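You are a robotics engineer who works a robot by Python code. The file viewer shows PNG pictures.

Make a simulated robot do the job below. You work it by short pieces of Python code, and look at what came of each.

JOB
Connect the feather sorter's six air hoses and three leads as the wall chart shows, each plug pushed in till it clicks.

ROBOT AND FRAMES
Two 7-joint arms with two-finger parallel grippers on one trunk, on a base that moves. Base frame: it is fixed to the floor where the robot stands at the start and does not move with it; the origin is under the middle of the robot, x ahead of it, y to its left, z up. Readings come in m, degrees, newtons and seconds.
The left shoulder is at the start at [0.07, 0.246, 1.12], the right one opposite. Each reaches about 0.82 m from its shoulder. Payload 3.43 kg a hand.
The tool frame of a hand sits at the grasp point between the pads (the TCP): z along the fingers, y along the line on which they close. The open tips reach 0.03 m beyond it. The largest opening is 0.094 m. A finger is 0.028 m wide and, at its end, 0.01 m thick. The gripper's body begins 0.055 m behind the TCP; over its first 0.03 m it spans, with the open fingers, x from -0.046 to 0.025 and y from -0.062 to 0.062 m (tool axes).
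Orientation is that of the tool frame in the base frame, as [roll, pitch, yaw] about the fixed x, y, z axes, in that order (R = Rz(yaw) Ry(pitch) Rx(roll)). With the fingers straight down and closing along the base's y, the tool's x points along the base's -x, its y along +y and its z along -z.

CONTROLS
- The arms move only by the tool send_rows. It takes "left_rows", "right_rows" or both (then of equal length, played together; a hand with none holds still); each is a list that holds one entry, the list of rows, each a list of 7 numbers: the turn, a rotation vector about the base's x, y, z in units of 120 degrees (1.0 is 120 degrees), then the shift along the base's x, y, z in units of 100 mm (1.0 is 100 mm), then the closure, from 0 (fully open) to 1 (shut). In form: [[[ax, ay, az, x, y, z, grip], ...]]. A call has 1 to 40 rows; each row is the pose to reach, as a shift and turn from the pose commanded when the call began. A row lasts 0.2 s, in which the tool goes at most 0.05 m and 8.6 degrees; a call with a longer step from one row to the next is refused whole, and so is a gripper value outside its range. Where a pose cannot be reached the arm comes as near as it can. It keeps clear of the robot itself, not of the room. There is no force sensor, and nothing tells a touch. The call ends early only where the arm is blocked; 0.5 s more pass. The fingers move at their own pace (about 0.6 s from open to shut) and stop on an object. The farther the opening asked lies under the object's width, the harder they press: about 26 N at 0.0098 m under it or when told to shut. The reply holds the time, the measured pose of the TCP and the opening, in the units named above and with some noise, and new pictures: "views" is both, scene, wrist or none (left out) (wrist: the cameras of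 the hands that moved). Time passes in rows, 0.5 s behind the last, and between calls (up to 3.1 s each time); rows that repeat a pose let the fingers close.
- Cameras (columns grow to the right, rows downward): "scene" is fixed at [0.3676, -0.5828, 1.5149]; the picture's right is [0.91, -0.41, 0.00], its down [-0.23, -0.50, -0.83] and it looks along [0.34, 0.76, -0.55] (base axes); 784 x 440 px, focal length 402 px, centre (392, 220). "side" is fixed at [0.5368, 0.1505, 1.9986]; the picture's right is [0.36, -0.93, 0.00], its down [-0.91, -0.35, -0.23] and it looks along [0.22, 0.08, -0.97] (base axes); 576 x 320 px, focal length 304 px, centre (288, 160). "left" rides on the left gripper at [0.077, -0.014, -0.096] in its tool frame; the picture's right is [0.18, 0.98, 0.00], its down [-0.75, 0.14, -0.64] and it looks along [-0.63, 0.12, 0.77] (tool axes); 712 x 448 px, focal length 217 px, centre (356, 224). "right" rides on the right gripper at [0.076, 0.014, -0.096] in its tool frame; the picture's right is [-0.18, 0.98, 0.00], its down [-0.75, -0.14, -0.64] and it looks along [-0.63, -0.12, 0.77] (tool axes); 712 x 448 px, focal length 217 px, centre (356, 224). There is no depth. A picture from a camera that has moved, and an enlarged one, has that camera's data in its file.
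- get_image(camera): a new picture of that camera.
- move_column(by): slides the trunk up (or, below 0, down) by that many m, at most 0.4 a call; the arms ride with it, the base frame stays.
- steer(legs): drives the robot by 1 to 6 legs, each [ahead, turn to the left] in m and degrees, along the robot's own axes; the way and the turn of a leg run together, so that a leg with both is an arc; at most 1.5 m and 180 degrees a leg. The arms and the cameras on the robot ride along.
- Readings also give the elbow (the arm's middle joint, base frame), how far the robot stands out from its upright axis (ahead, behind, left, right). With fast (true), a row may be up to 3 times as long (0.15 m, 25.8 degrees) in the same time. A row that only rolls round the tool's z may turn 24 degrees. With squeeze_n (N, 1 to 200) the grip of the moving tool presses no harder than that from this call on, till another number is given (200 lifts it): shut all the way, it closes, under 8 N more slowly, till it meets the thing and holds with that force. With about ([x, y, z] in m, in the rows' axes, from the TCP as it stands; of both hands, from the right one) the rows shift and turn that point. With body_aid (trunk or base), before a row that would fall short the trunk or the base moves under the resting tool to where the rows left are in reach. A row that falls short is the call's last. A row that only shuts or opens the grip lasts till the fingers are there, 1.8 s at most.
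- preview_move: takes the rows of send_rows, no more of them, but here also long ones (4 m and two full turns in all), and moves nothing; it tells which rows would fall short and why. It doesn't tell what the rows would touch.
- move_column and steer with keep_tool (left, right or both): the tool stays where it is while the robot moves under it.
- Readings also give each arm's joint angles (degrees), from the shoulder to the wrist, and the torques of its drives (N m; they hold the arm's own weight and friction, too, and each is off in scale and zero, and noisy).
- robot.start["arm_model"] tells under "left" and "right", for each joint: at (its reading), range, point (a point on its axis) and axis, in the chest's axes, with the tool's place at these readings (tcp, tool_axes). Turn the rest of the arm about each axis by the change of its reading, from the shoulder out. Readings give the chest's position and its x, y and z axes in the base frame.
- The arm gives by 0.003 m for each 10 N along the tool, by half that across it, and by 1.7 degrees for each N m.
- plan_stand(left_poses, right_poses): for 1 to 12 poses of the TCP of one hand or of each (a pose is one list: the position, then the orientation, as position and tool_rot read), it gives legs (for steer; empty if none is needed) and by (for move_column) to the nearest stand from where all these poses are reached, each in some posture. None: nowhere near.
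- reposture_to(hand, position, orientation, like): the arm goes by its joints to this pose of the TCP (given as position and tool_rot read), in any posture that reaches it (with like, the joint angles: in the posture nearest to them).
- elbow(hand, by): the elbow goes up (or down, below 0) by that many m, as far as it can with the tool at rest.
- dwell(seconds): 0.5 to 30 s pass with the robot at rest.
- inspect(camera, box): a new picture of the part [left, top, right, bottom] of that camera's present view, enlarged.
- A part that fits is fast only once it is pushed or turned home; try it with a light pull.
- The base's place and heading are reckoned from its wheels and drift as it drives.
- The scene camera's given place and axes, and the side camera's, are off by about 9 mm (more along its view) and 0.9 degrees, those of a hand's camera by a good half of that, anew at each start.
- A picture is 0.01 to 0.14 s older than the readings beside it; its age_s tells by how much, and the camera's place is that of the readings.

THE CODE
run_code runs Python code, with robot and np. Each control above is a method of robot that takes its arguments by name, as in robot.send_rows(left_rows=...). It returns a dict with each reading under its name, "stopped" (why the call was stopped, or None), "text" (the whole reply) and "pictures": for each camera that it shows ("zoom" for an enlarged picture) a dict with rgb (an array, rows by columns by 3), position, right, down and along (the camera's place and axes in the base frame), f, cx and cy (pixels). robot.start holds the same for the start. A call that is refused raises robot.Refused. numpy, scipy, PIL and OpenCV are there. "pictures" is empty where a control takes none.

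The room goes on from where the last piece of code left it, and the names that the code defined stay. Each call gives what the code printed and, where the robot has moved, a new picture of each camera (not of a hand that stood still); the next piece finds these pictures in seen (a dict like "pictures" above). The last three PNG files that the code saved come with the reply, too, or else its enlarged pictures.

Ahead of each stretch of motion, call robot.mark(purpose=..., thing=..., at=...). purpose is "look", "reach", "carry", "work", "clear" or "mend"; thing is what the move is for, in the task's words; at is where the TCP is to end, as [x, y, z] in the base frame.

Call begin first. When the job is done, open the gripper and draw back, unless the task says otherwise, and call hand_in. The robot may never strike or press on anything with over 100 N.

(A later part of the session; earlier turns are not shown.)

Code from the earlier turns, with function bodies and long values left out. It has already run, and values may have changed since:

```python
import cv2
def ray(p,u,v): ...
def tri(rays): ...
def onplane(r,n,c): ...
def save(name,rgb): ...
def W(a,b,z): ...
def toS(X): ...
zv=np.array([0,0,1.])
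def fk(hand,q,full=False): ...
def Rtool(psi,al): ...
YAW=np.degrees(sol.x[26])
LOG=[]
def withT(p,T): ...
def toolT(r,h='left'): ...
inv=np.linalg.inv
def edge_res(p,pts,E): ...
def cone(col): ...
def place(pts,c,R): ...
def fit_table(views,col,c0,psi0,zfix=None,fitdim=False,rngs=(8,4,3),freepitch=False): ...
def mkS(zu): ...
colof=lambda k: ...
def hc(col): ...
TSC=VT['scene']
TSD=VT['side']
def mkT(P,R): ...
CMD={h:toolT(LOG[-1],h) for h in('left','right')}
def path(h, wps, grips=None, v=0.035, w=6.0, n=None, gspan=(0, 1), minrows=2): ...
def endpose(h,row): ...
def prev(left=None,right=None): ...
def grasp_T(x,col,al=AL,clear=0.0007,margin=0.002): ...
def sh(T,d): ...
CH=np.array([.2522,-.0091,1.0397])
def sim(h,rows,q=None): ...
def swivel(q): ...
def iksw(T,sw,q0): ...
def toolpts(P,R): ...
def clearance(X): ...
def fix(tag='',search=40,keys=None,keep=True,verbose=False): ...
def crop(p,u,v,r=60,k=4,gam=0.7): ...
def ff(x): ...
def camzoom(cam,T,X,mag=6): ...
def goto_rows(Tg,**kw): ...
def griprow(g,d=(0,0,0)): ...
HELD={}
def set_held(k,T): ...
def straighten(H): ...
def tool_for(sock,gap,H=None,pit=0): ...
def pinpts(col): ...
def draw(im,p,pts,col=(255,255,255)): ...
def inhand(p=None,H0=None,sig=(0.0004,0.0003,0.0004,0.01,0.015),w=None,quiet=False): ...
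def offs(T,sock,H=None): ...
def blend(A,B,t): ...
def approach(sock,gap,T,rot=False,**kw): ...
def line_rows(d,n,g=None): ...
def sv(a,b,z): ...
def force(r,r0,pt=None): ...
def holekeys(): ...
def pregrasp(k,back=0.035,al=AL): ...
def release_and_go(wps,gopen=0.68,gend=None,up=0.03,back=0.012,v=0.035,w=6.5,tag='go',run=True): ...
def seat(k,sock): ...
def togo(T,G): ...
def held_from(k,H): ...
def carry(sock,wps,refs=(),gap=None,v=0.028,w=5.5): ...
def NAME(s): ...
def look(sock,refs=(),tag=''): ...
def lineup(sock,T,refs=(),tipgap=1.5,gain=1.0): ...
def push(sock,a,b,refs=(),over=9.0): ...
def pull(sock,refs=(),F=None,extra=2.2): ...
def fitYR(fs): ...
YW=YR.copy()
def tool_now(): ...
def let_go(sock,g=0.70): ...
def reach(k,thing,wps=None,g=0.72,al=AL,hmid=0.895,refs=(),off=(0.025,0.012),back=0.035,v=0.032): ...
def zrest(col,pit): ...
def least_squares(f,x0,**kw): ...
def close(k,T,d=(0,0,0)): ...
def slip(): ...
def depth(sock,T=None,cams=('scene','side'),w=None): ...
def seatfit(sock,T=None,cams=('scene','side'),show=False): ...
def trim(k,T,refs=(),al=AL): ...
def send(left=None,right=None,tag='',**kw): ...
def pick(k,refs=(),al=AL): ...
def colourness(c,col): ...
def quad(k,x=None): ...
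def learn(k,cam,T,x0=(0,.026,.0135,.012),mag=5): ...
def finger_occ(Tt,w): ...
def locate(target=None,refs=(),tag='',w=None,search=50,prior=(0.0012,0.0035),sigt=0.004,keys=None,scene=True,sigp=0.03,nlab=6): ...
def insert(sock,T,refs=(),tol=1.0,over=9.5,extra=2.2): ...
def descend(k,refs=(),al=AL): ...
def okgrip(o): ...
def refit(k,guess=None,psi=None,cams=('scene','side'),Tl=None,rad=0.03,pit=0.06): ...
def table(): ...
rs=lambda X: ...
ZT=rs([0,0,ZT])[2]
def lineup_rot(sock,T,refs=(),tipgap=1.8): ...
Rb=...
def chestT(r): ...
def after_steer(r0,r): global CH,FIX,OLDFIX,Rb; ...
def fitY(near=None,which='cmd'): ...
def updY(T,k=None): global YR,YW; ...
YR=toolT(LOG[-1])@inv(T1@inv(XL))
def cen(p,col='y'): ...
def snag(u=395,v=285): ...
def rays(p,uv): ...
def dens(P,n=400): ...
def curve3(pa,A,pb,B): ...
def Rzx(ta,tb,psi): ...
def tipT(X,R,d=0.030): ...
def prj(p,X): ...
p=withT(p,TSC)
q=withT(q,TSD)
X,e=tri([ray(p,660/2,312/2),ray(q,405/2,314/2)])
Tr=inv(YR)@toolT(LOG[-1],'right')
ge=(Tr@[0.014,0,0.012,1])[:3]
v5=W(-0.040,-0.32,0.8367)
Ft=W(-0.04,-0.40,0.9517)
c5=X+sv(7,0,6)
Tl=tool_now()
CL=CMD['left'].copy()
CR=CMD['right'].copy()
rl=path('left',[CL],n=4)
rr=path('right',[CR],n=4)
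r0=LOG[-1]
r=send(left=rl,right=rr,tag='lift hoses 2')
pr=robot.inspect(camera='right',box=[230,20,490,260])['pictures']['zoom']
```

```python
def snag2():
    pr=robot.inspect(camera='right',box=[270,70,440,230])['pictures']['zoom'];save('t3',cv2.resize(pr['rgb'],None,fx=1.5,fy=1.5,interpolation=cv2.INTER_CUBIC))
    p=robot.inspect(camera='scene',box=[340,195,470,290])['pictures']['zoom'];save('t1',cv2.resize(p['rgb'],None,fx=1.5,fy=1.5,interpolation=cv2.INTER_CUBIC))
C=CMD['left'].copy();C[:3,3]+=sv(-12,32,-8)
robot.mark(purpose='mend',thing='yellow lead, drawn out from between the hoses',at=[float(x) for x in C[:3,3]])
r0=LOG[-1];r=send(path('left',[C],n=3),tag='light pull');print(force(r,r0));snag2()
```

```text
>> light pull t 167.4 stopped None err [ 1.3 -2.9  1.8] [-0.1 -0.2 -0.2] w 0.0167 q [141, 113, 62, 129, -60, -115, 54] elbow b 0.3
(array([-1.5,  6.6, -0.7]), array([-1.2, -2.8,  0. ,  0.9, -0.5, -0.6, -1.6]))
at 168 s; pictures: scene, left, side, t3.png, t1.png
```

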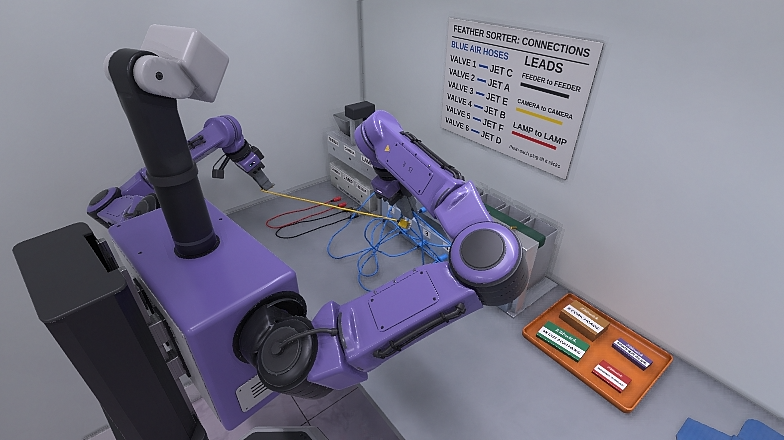

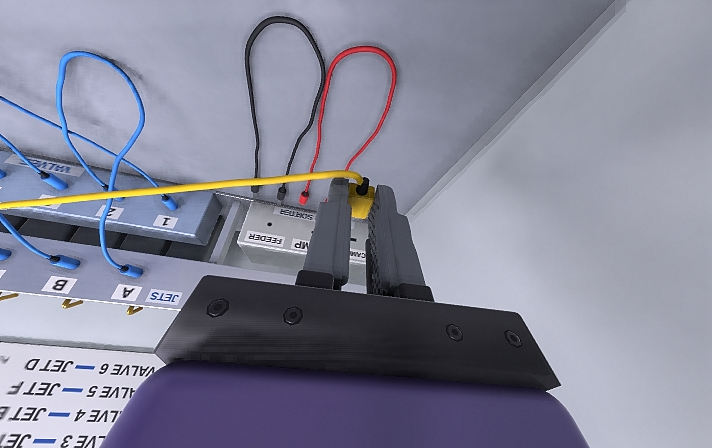

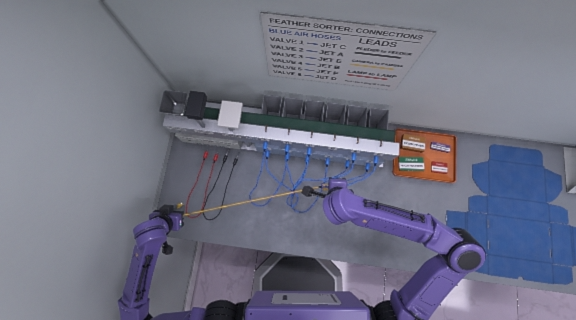

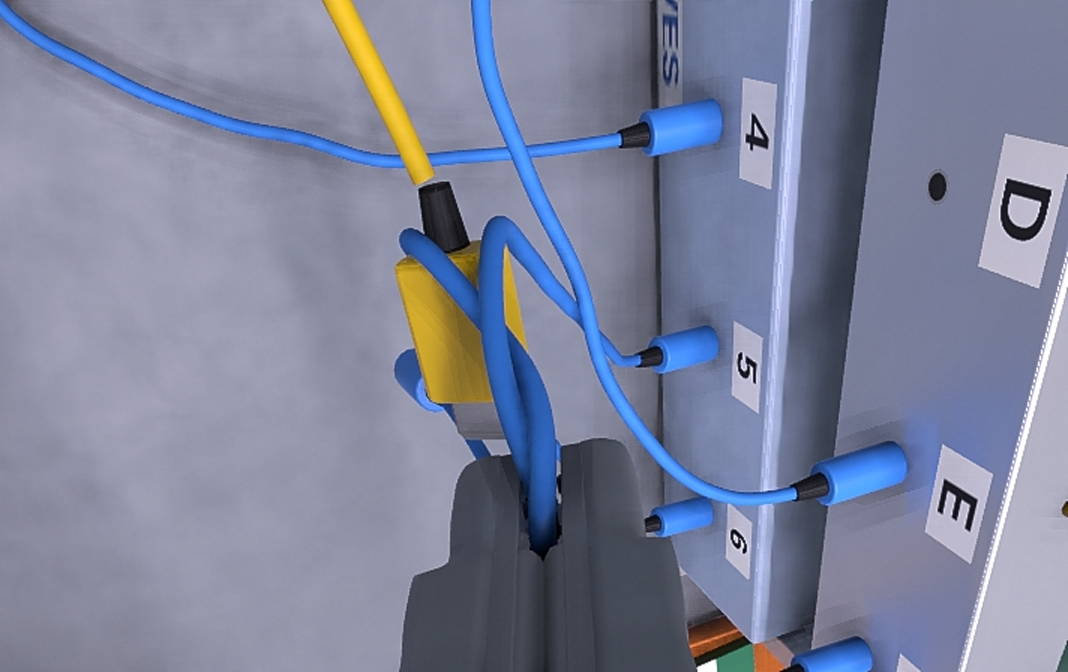

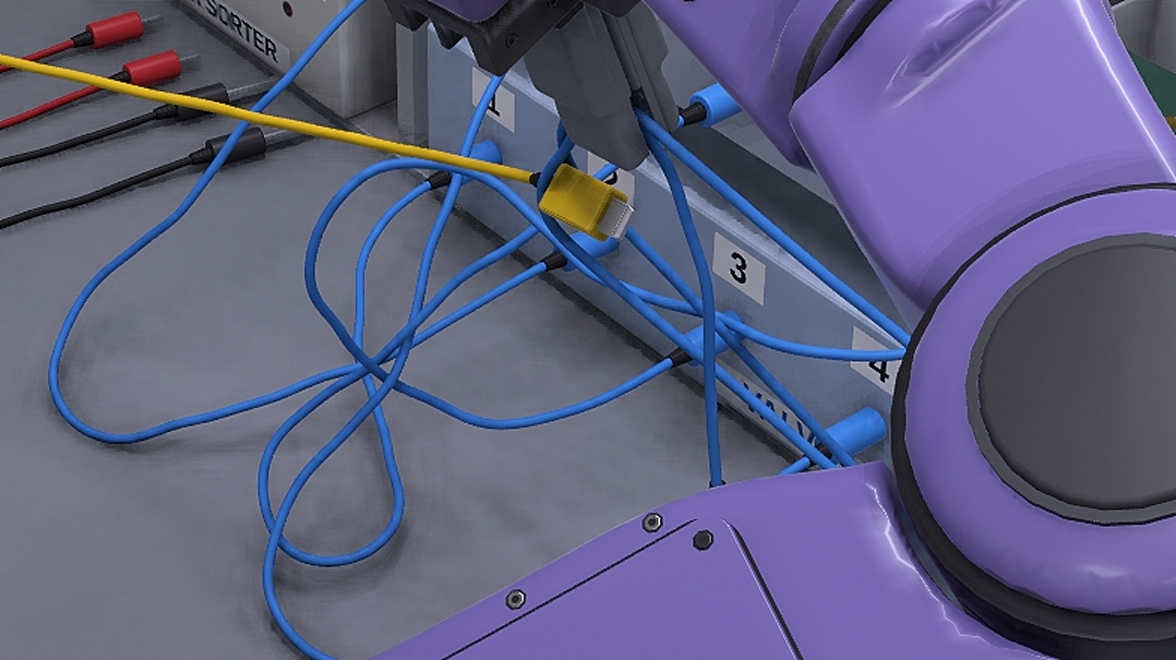

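```python
CL=CMD['left'].copy();CL[:3,3]+=sv(0,-65,0)
CR=CMD['right'].copy();CR[:3,3]+=sv(5,-70,18)
rl=path('left',[CL],n=5);rr=path('right',[CR],n=5)
t=robot.preview_move(left_rows=[rl.tolist()],right_rows=[rr.tolist()])['text'];print(t)
assert t.startswith('every')
robot.mark(purpose='mend',thing='air hoses 5 and 6, taken off the yellow plug',at=[float(x) for x in CR[:3,3]])
r0=LOG[-1];r=send(left=rl,right=rr,tag='swing hoses');print(force(r,r0));snag2()
```

```text
every row is in reach
>> swing hoses t 169.1 stopped None err [-2.5 -0.7  1.2] [ 0.3  0.2 -0. ] w 0.0167 q [138, 109, 62, 138, -61, -112, 65] elbow b 0.31
(array([ 1.9, -7. , -1.4]), array([ 2.4,  2.5, -0.9, -2. ,  1. ,  0.4,  1.8]))
at 170 s; pictures: scene, right, left, side, t3.png, t1.png
```

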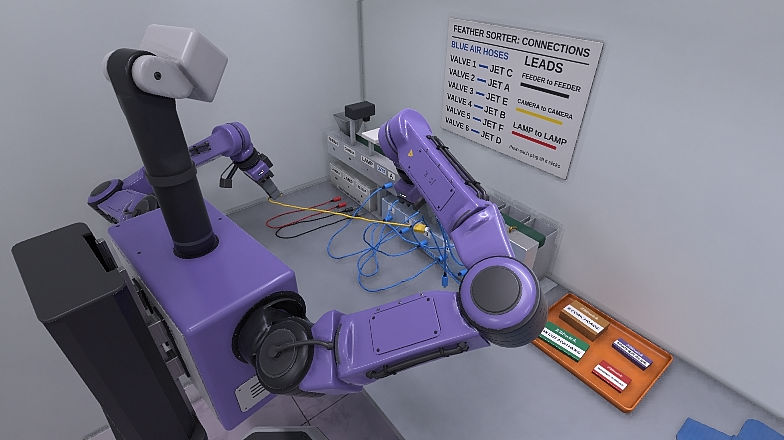

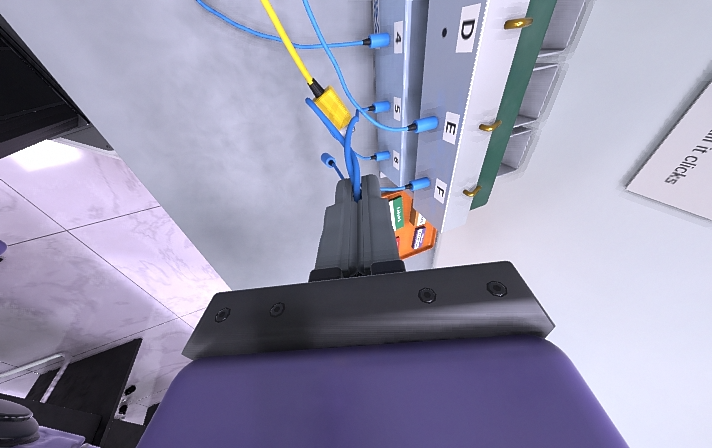

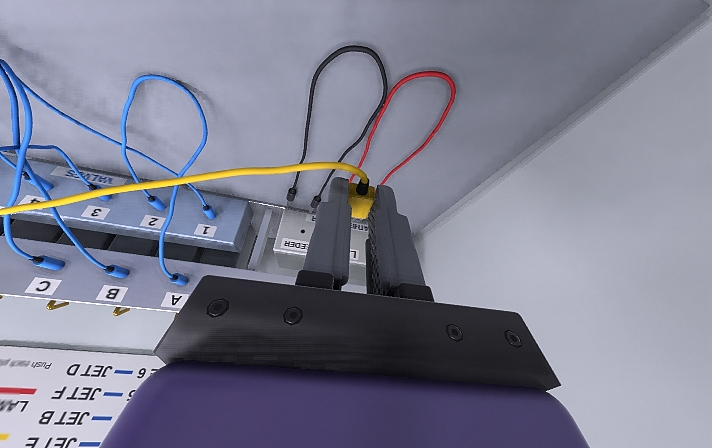

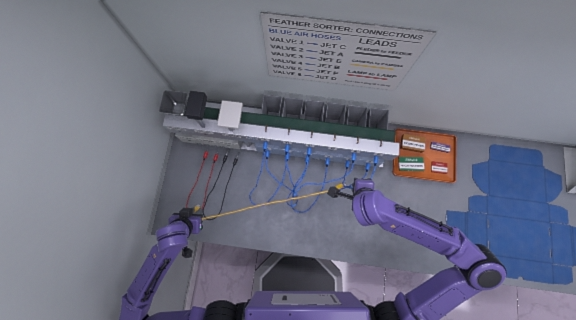

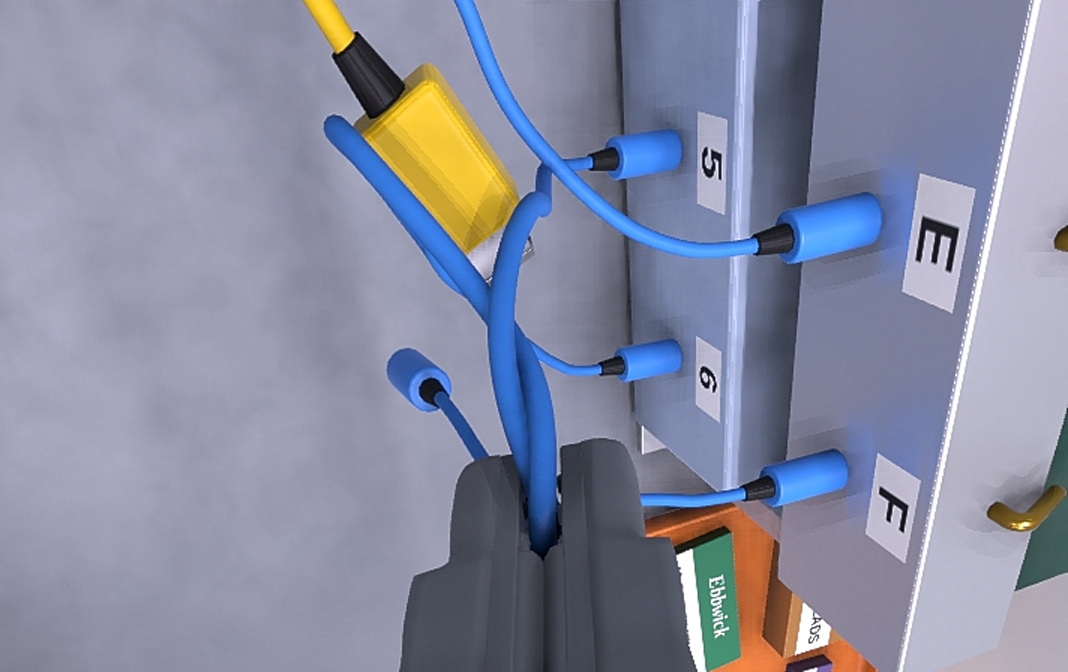

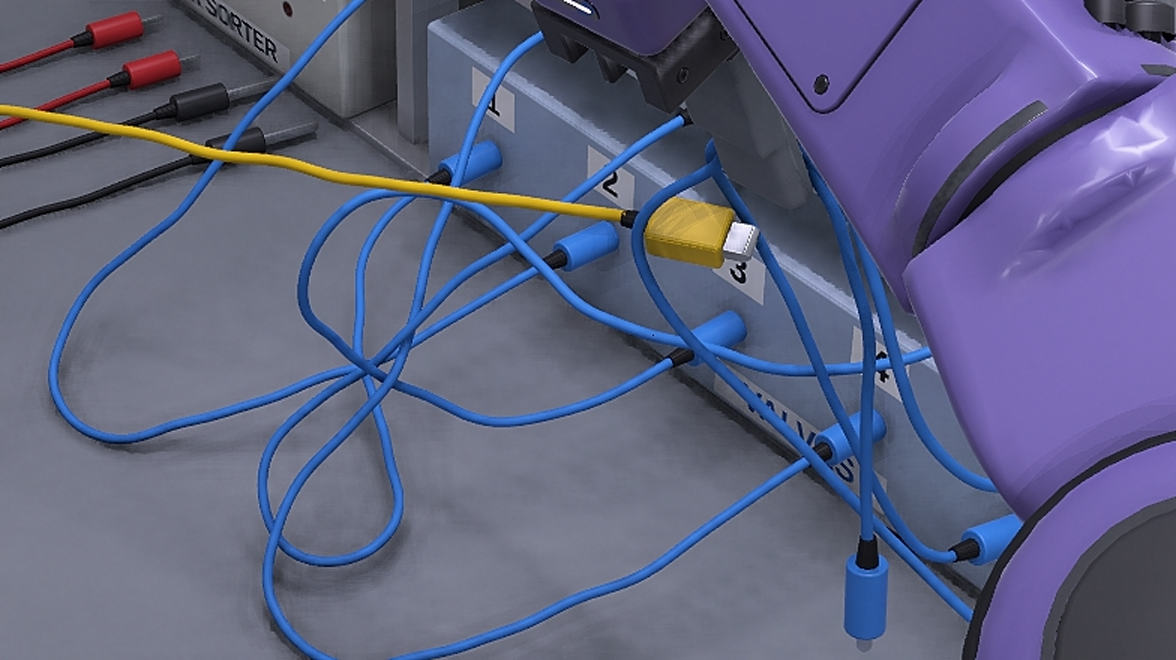

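```python
p=withT(robot.inspect(camera='scene',box=[340,195,470,290])['pictures']['zoom'],TSC)
pr=robot.inspect(camera='right',box=[270,70,440,230])['pictures']['zoom']
def rray(pr,u,v):
    o,d=ray(pr,u,v);Yi=inv(YR);return (Yi@np.r_[o,1])[:3],Yi[:3,:3]@d
X,e=tri([ray(p,646/1.5,218/1.5),rray(pr,385/1.5,105/1.5)]);print('neck',toS(X),e)
Hb,e=tri([ray(p,866/1.5,570/1.5),rray(pr,430/1.5,388/1.5)]);print('H6b tail',toS(Hb),e)
Tr=inv(YR)@toolT(LOG[-1],'right');ge=(Tr@[0.014,0,0.012,1])[:3];print('grip edge',toS(ge))
v6=W(-0.040,-0.40,0.8367);Lt=(tool_now()@HELD['T']@[-0.025,0,0,1])[:3];u=(Lt-X)/np.linalg.norm(Lt-X);print('left tail',toS(Lt),np.linalg.norm(Lt-X))
for s in(0,.01,.02,.03,.04): c6=X+sv(-7,0,0)+u*s;print(s,np.linalg.norm(c6-v6)+np.linalg.norm(ge-c6))
```

```text
neck [-0.1411 -0.2618  1.0085] [np.float64(0.002174062555950549), np.float64(0.002174062555950463)]
H6b tail [-0.1209 -0.3531  0.9099] [np.float64(0.0019810086649469714), np.float64(0.001981008664946882)]
grip edge [-0.1448 -0.3039  1.072 ]
left tail [-0.2977  0.2052  0.9197] 0.5005327668641859
0 0.32181058260857
0.01 0.3344248740996418
0.02 0.34785820471723033
0.03 0.36196591796143895
0.04 0.3766361400097459
at 172 s; pictures: 1281_zoom.png, 1282_zoom.png
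```

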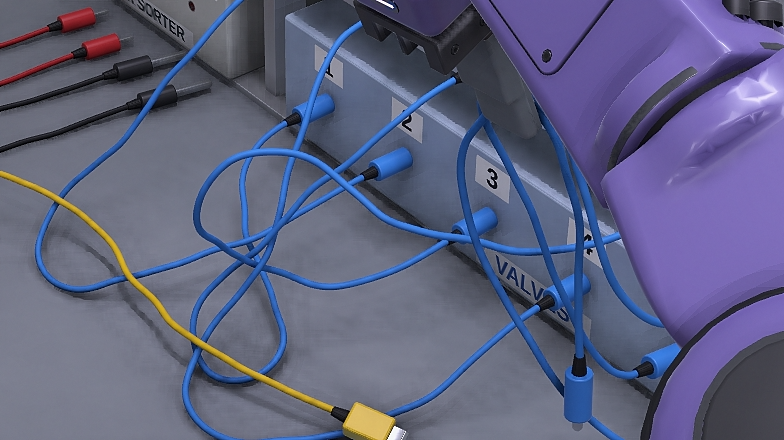

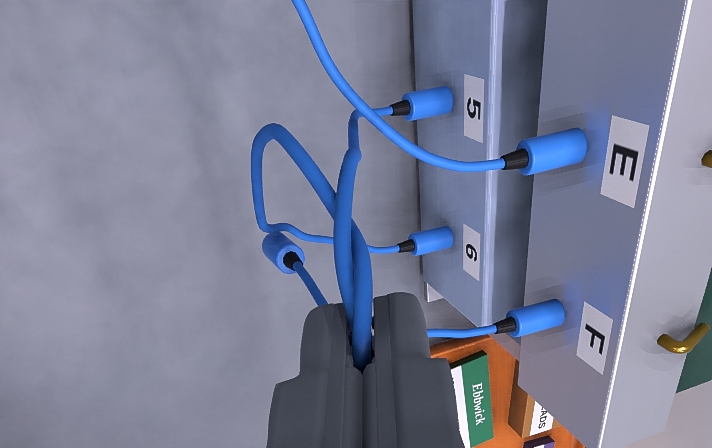

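```python
p=withT(robot.inspect(camera='scene',box=[250,170,510,330])['pictures']['zoom'],TSC);save('t1',cv2.resize(p['rgb'],None,fx=2,fy=2,interpolation=cv2.INTER_CUBIC))
q=withT(robot.inspect(camera='side',box=[170,130,410,265])['pictures']['zoom'],TSD);save('t2',cv2.resize(q['rgb'],None,fx=2.5,fy=2.5,interpolation=cv2.INTER_CUBIC))
```

```text
at 172 s; pictures: t1.png, t2.png
```

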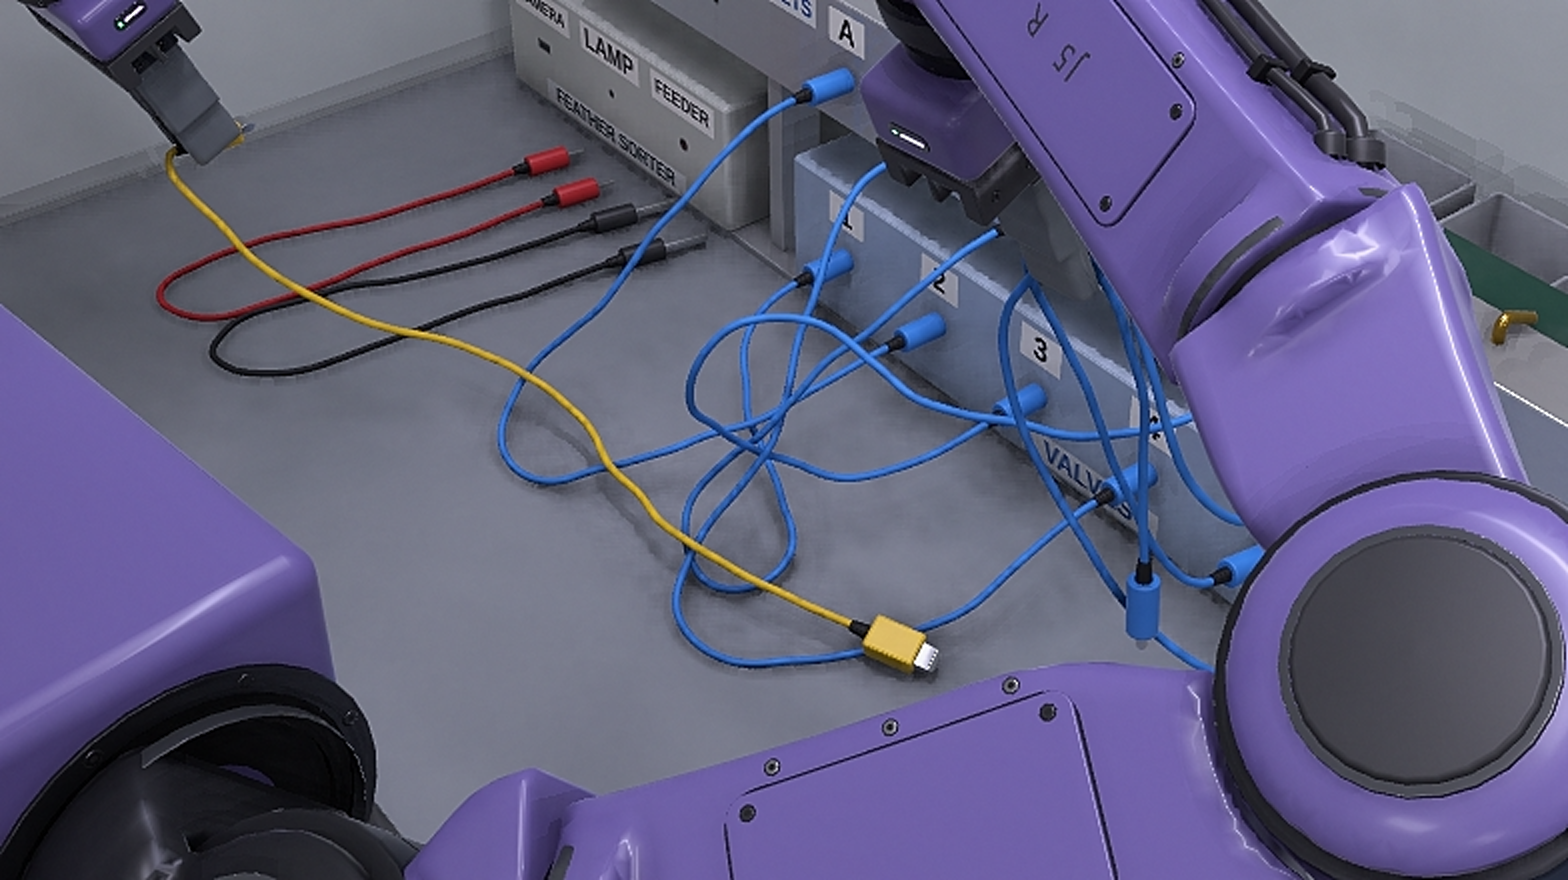

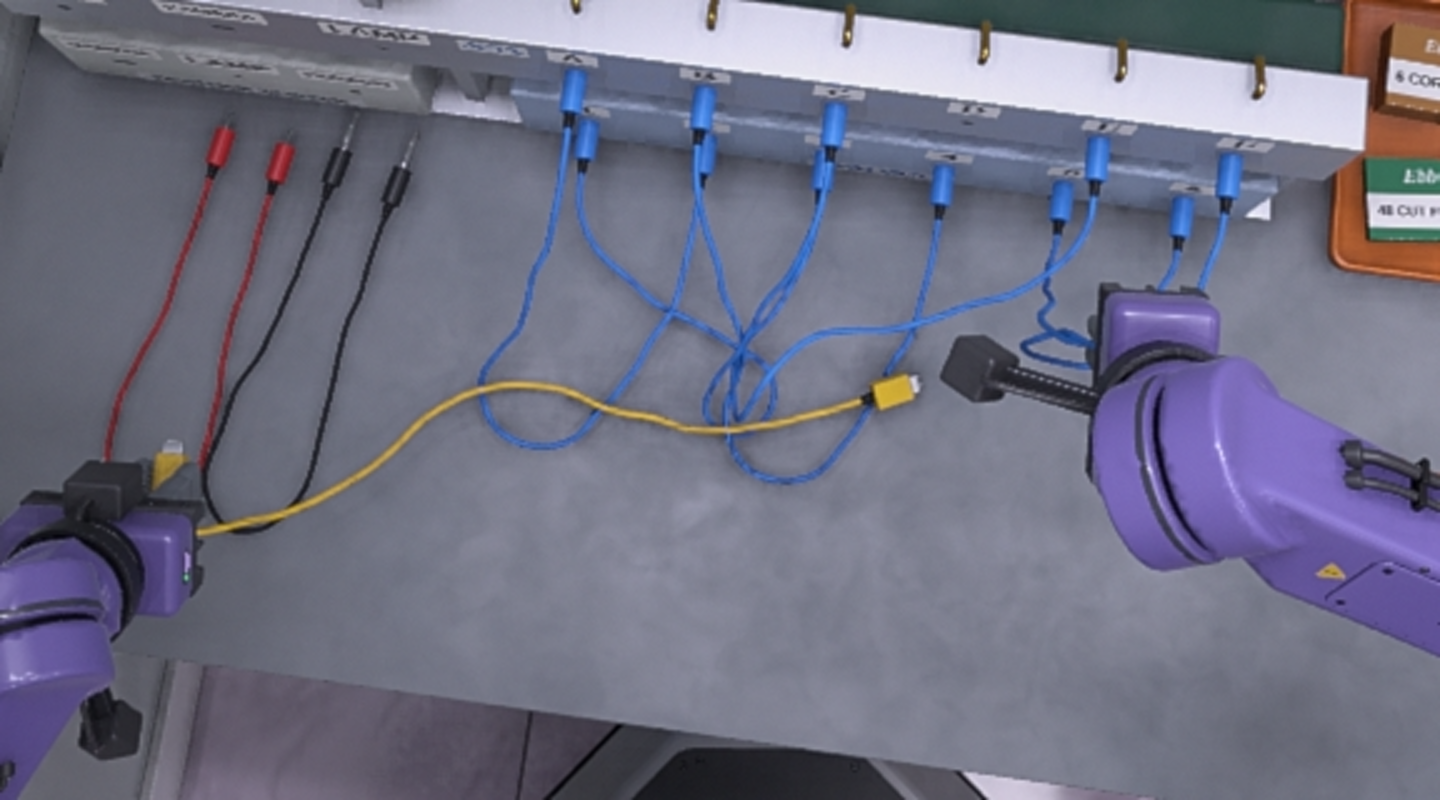

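```python
def tab(p,u,v,sc,z=0.003): return toS(onplane(ray(p,u/sc,v/sc),zv,ZT+z)).round(3)
for n_,(u,v) in dict(h2apex=(540,447),h2left=(482,400),h2right=(600,412),h4apex=(790,483),h4left=(730,440),h1apex=(740,430),Y1=(895,391),kapex=(255,530),kright=(315,470)).items(): print(n_,tab(q,u,v,2.5))
for n_,(u,v) in dict(h2apex=(520,472),h4apex=(715,655),h1=(725,590),Y1=(893,645),kapex=(215,355),rapex=(162,297)).items(): print('scene',n_,tab(p,u,v,2))
for tgt,psi,al in(((-0.30,0.29,1.16),4,24),((-0.30,0.28,1.24),4,24),((-0.34,0.29,1.2),20,30),((-0.36,0.30,1.18),30,30),((-0.33,0.29,1.25),20,35)):
    rows=path('left',[YW@mkT(W(*tgt),Rtool(YAW+psi,al))]);t=robot.preview_move(left_rows=[rows.tolist()])['text'];Q=sim('left',rows)
    P_,R_,pts,axs=fk('left',Q[-1,:7],True);print(tgt,psi,al,t[:110],Q[-1].round(0),[toS(Rb@x+CH).round(2).tolist() for x in (pts[3],pts[5])])
print(robot.start['arm_model']['left']['range'])
```

```text
h2apex [-0.216  0.004  0.79 ]
h2left [-0.19   0.048  0.79 ]
h2right [-0.187 -0.032  0.79 ]
h4apex [-0.217 -0.165  0.79 ]
h4left [-0.194 -0.121  0.79 ]
h1apex [-0.186 -0.127  0.79 ]
Y1 [-0.146 -0.227  0.79 ]
kapex [-0.295  0.184  0.79 ]
kright [-0.251  0.151  0.79 ]
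scene h2apex [-0.216  0.003  0.79 ]
scene h4apex [-0.215 -0.172  0.79 ]
scene h1 [-0.184 -0.138  0.79 ]
scene Y1 [-0.144 -0.219  0.79 ]
scene kapex [-0.297  0.198  0.79 ]
scene rapex [-0.297  0.27   0.79 ]
(-0.3, 0.29, 1.16) 4 24 every row is in reach [ 138.   88.   93.  105.  -15. -154.   81.    0.] [[-0.58, 0.32, 1.07], [-0.37, 0.28, 1.33]]
(-0.3, 0.28, 1.24) 4 24 every row is in reach [ 163.   74.   72.   91.    0. -164.   90.    6.] [[-0.57, 0.3, 1.14], [-0.37, 0.27, 1.41]]
(-0.34, 0.29, 1.2) 20 30 left hand would fall short: row 9, 10 (row 9: joint 6 at its end (1 is at the shoulder); short by 0.015 m and  [ 154.   82.   88.  101.   57. -164.  172.  520.] [[-0.58, 0.32, 1.1], [-0.42, 0.25, 1.39]]
(-0.36, 0.3, 1.18) 30 30 left hand would fall short: row 9 (row 9: joint 3, 6 at its end (1 is at the shoulder); short by 0.009 m and 1 [  97.   85.  144.  107.   68. -164.  172.  588.] [[-0.57, 0.32, 1.07], [-0.41, 0.25, 1.36]]
(-0.33, 0.29, 1.25) 20 35 every row is in reach [ 164.   81.   79.  101.   -7. -164.  107.   32.] [[-0.58, 0.31, 1.11], [-0.42, 0.25, 1.4]]
[[-66.0, 170.0], [-23.0, 147.0], [-147.0, 147.0], [2.0, 144.0], [-164.0, 164.0], [-164.0, 164.0], [-172.0, 172.0]]
at 172 s; pictures: scene, side
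```

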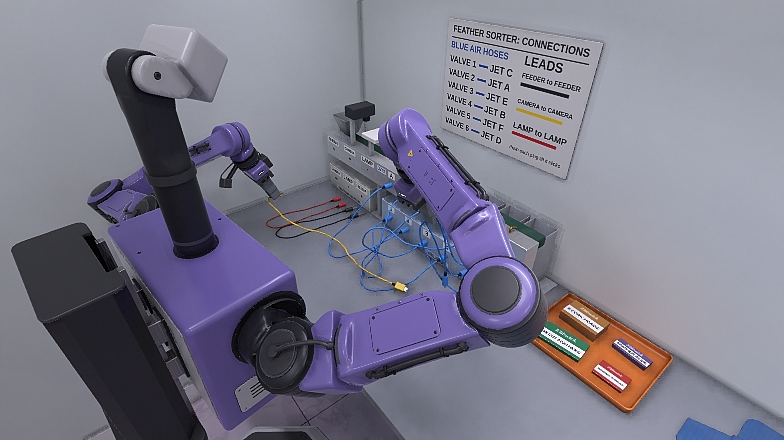

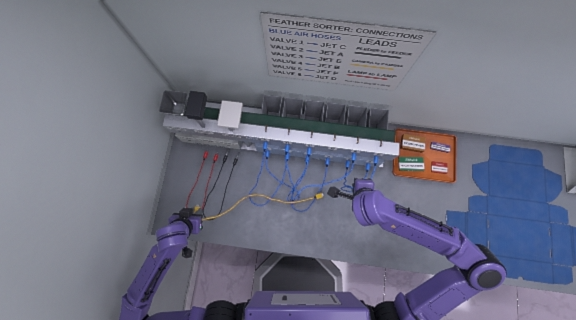

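```python
PARK_R=[c for c in [inv(YW)@CMD['right']]][0]
Rr=(inv(YR)@CMD['right'])[:3,:3]
wR=[YR@mkT(W(-0.205,-0.395,1.035),Rr),YR@mkT(W(-0.215,-0.405,1.0),Rr),YR@mkT(W(-0.215,-0.35,0.96),Rr),YR@mkT(W(-0.213,-0.315,0.91),Rr)]
wL=[YW@mkT(W(-0.295,0.29,1.14),Rtool(YAW+4,28))]
rr=path('right',wR,n=14);rl=path('left',wL,n=14)
t=robot.preview_move(left_rows=[rl.tolist()],right_rows=[rr.tolist()])['text'];print(t,len(rr),len(rl))
for row in rr:
    T=inv(YR)@endpose('right',row);print(toS(T[:3,3]).round(3),'5:',round(np.linalg.norm((T@[0.014,0,0.012,1])[:3]-v5),3),'F:',round(np.linalg.norm((T@[-0.014,0,0.012,1])[:3]-Ft),3))
print(sim('left',rl)[-1].round(0),sim('right',rr)[::4].round(0))
```

```text
every row is in reach 14 14
[-0.155 -0.328  1.082] 5: 0.259 F: 0.172
[-0.167 -0.345  1.077] 5: 0.261 F: 0.172
[-0.18  -0.363  1.068] 5: 0.261 F: 0.173
[-0.191 -0.378  1.057] 5: 0.259 F: 0.174
[-0.2   -0.389  1.044] 5: 0.257 F: 0.175
[-0.208 -0.398  1.028] 5: 0.252 F: 0.175
[-0.214 -0.405  1.006] 5: 0.243 F: 0.175
[-0.217 -0.4    0.99 ] 5: 0.233 F: 0.174
[-0.217 -0.38   0.978] 5: 0.221 F: 0.172
[-0.215 -0.357  0.966] 5: 0.21 F: 0.172
[-0.215 -0.342  0.951] 5: 0.2 F: 0.175
[-0.214 -0.329  0.933] 5: 0.191 F: 0.18
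[-0.213 -0.319  0.918] 5: 0.184 F: 0.186
[-0.213 -0.315  0.91 ] 5: 0.181 F: 0.189
[ 134.   93.   95.  110.  -27. -140.   70.    0.] [[128.  51.  86. 117.  62. 118. -62.   0.]
 [130.  68.  84. 133.  61. 118. -63.   0.]
 [124.  71.  80. 142.  57. 110. -53.   0.]
 [115.  56.  77. 140.  51. 102. -35.   0.]]
at 172 s; pictures: scene, side
```

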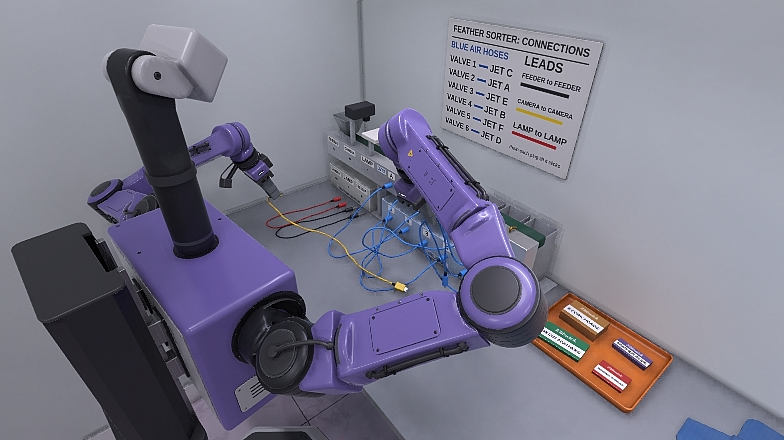

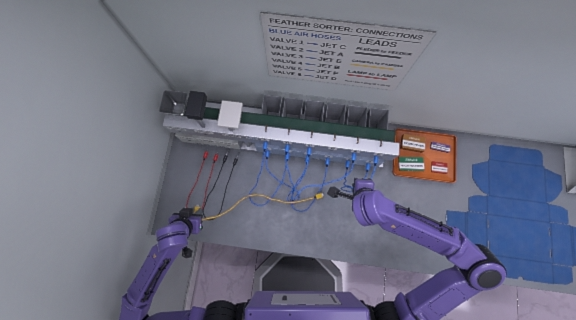

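```python
wR[0]=YR@mkT(W(-0.198,-0.390,1.03),Rr)
rr=path('right',wR,n=14);rl=path('left',wL,n=14)
robot.mark(purpose='mend',thing='air hoses 5 and 6 laid down, yellow lead drawn clear',at=[float(x) for x in wR[-1][:3,3]])
r=send(left=rl,right=rr,tag='lay hoses')
p=withT(robot.inspect(camera='scene',box=[270,190,530,350])['pictures']['zoom'],TSC);save('t1',cv2.resize(p['rgb'],None,fx=1.7,fy=1.7,interpolation=cv2.INTER_CUBIC))
q=withT(robot.inspect(camera='side',box=[190,130,430,265])['pictures']['zoom'],TSD);save('t2',cv2.resize(q['rgb'],None,fx=2.2,fy=2.2,interpolation=cv2.INTER_CUBIC))
```

```text
>> lay hoses t 176.3 stopped None err [-0.6 -0.7  1.2] [ 0.  -0.2  0.1] w 0.0167 q [145, 93, 84, 110, -27, -142, 71] elbow b 0.32
at 177 s; pictures: scene, right, left, side, t1.png, t2.png
```

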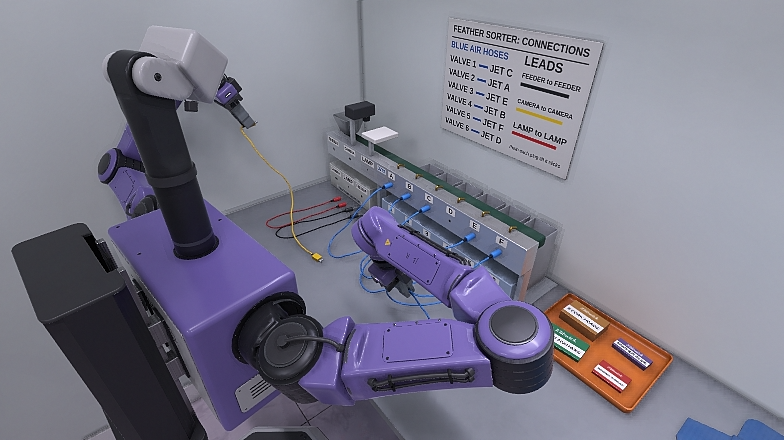

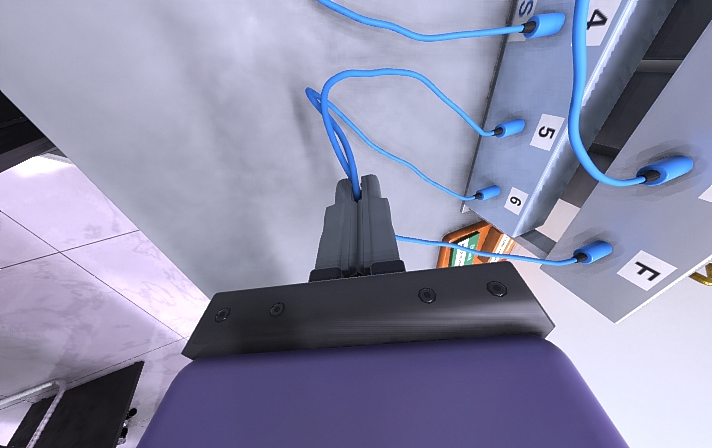

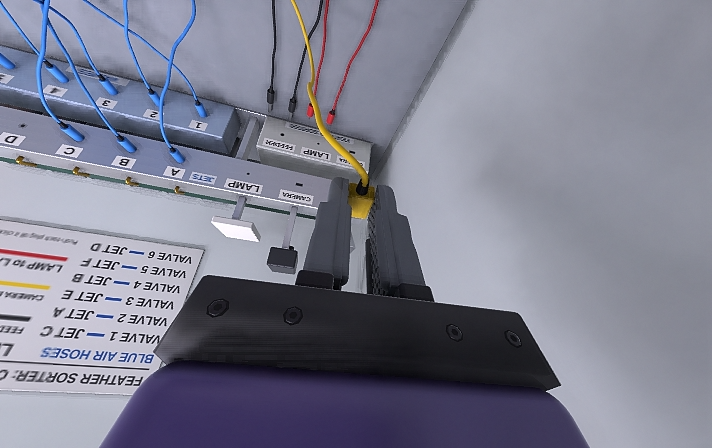

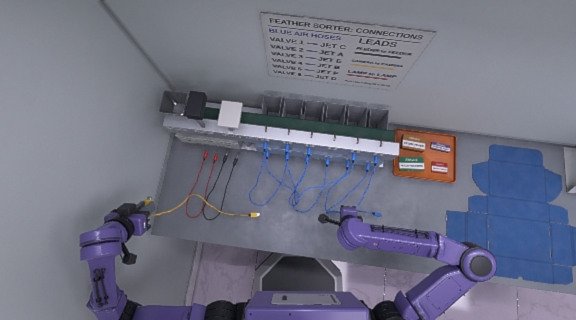

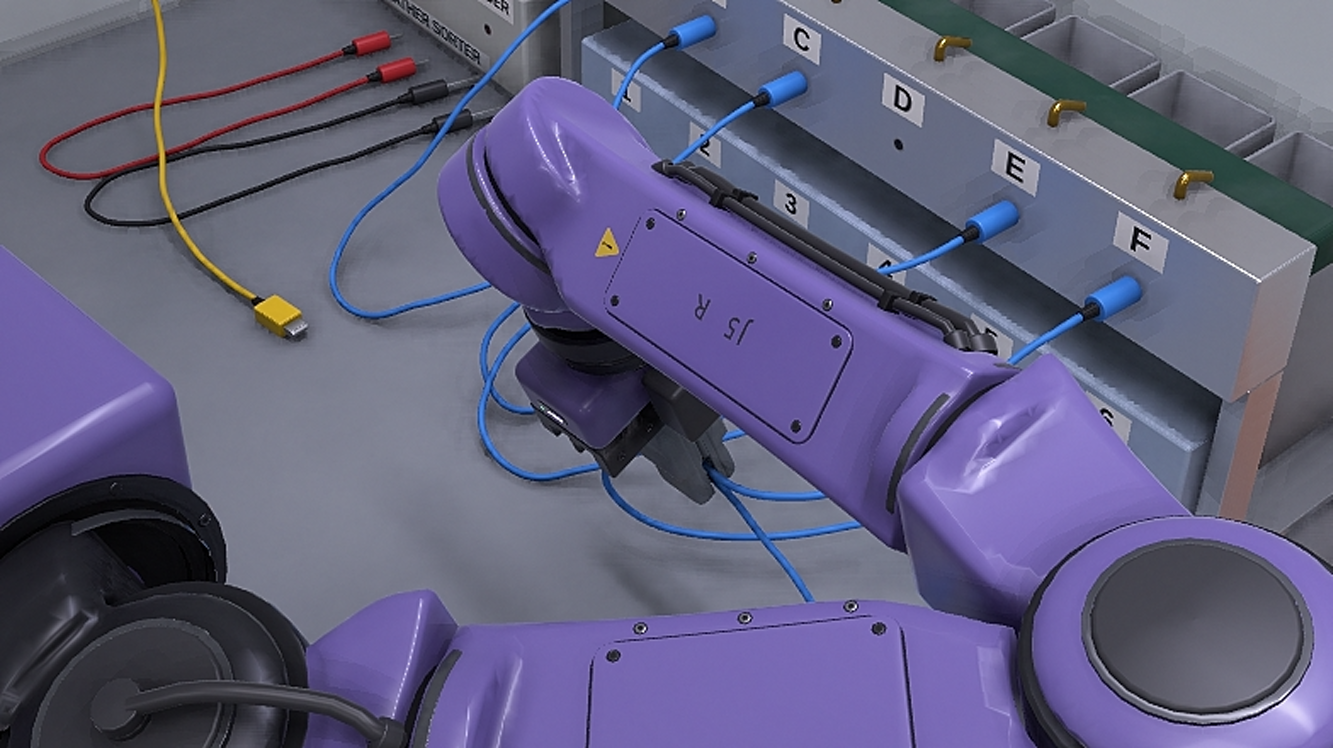

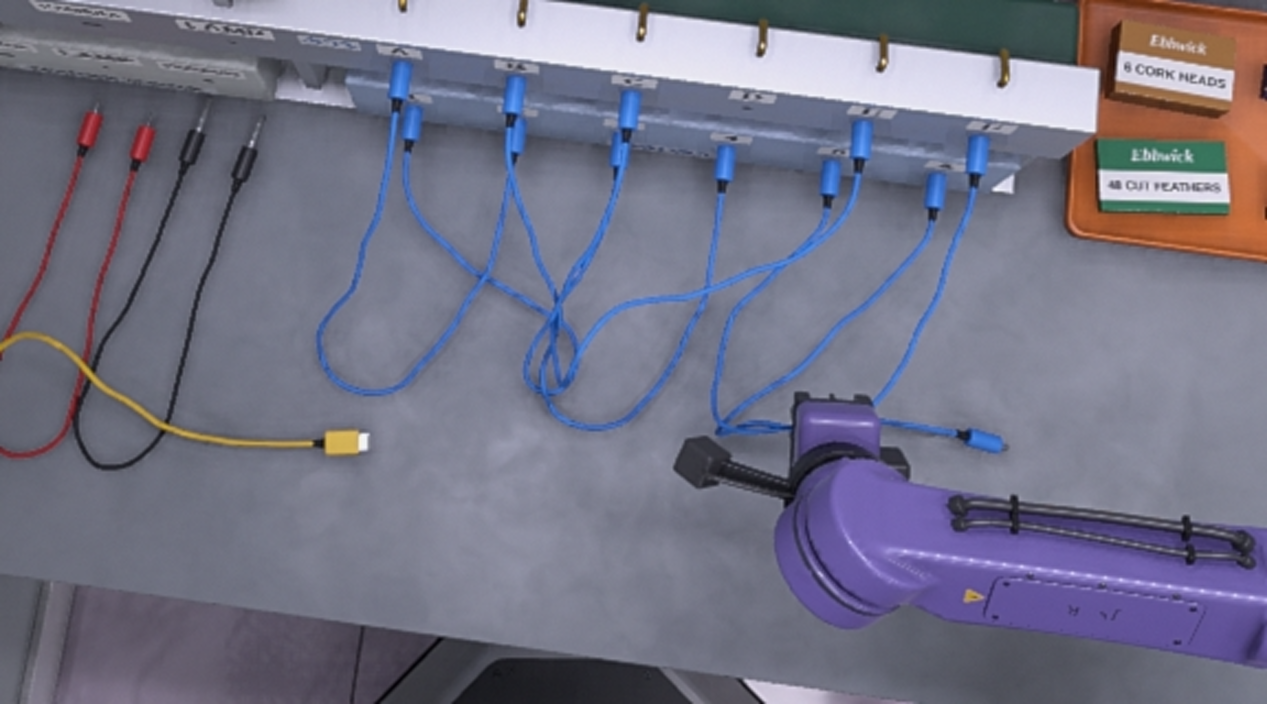

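```python
from scipy.spatial.transform import Rotation as Rot
PARK=mkT(W(-0.19,-0.70,0.98),Rzx(18,-12,-70))
wR=[sh(CMD['right'],sv(-10,-5,50)),YR@mkT(W(-0.18,-0.48,1.0),Rzx(26,-8,-76)),YR@PARK]
rr=path('right',wR,grips=[0.6,0.3,0.3],v=0.04)
rr=np.vstack([[0,0,0,0,0,0,0.6],rr]);rr[1:3,6]=0.6
t=robot.preview_move(right_rows=[rr.tolist()])['text'];print(t,len(rr));print(sim('right',rr)[::3].round(0))
assert t.startswith('every')
robot.mark(purpose='clear',thing='air hoses 5 and 6',at=[float(x) for x in wR[-1][:3,3]])
r=send(right=rr,tag='right back')
for s in('5','6','F','4','3','E'): seatfit(s)
p=withT(robot.inspect(camera='scene',box=[270,190,530,350])['pictures']['zoom'],TSC);save('t1',cv2.resize(p['rgb'],None,fx=1.7,fy=1.7,interpolation=cv2.INTER_CUBIC))
q=withT(robot.inspect(camera='side',box=[190,130,430,265])['pictures']['zoom'],TSD);save('t2',cv2.resize(q['rgb'],None,fx=2.2,fy=2.2,interpolation=cv2.INTER_CUBIC))
```

```text
every row is in reach 14
[[ 111.   55.   79.  140.   48.  103.  -35.    0.]
 [ 120.   60.   83.  140.   56.  110.  -44.    0.]
 [ 131.   82.   74.  139.   46.  119.  -79.    0.]
 [ 131.   99.   76.  134.   35.  127. -111.    0.]
 [ 123.  109.   83.  123.   30.  129. -136.    0.]]
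>> right back t 180.6 stopped None err [ 1.  -1.   3.4] [-0.  -0.1  0.4] w 0.0658 q [124, 110, 83, 121, 29, 130, -141] elbow b 0.32
seat 5 front (a,b,z) mm [-1.09  0.16  0.68] yaw,pitch up [-1.5 -1.6] [('scene', 56, 0.36), ('side', 40, 0.45)]
seat 6 front (a,b,z) mm [-0.23  0.55  0.25] yaw,pitch up [-1.4 -1.4] [('scene', 64, 0.24), ('side', 41, 0.27)]
seat F front (a,b,z) mm [0.13 0.41 0.21] yaw,pitch up [-1.4  0.7] [('scene', 68, 0.31), ('side', 46, 0.45)]
seat 4 front (a,b,z) mm [ 0.47 -0.02  0.02] yaw,pitch up [-0.8  1.3] [('scene', 58, 0.14), ('side', 40, 0.27)]
seat 3 front (a,b,z) mm [ 0.27 -0.18 -0.16] yaw,pitch up [0.  0.3] [('scene', 50, 0.32), ('side', 33, 0.26)]
seat E front (a,b,z) mm [0.51 0.1  0.17] yaw,pitch up [-0.3  1. ] [('scene', 64, 0.17), ('side', 45, 0.26)]
at 181 s; pictures: scene, right, side, t1.png, t2.png
```

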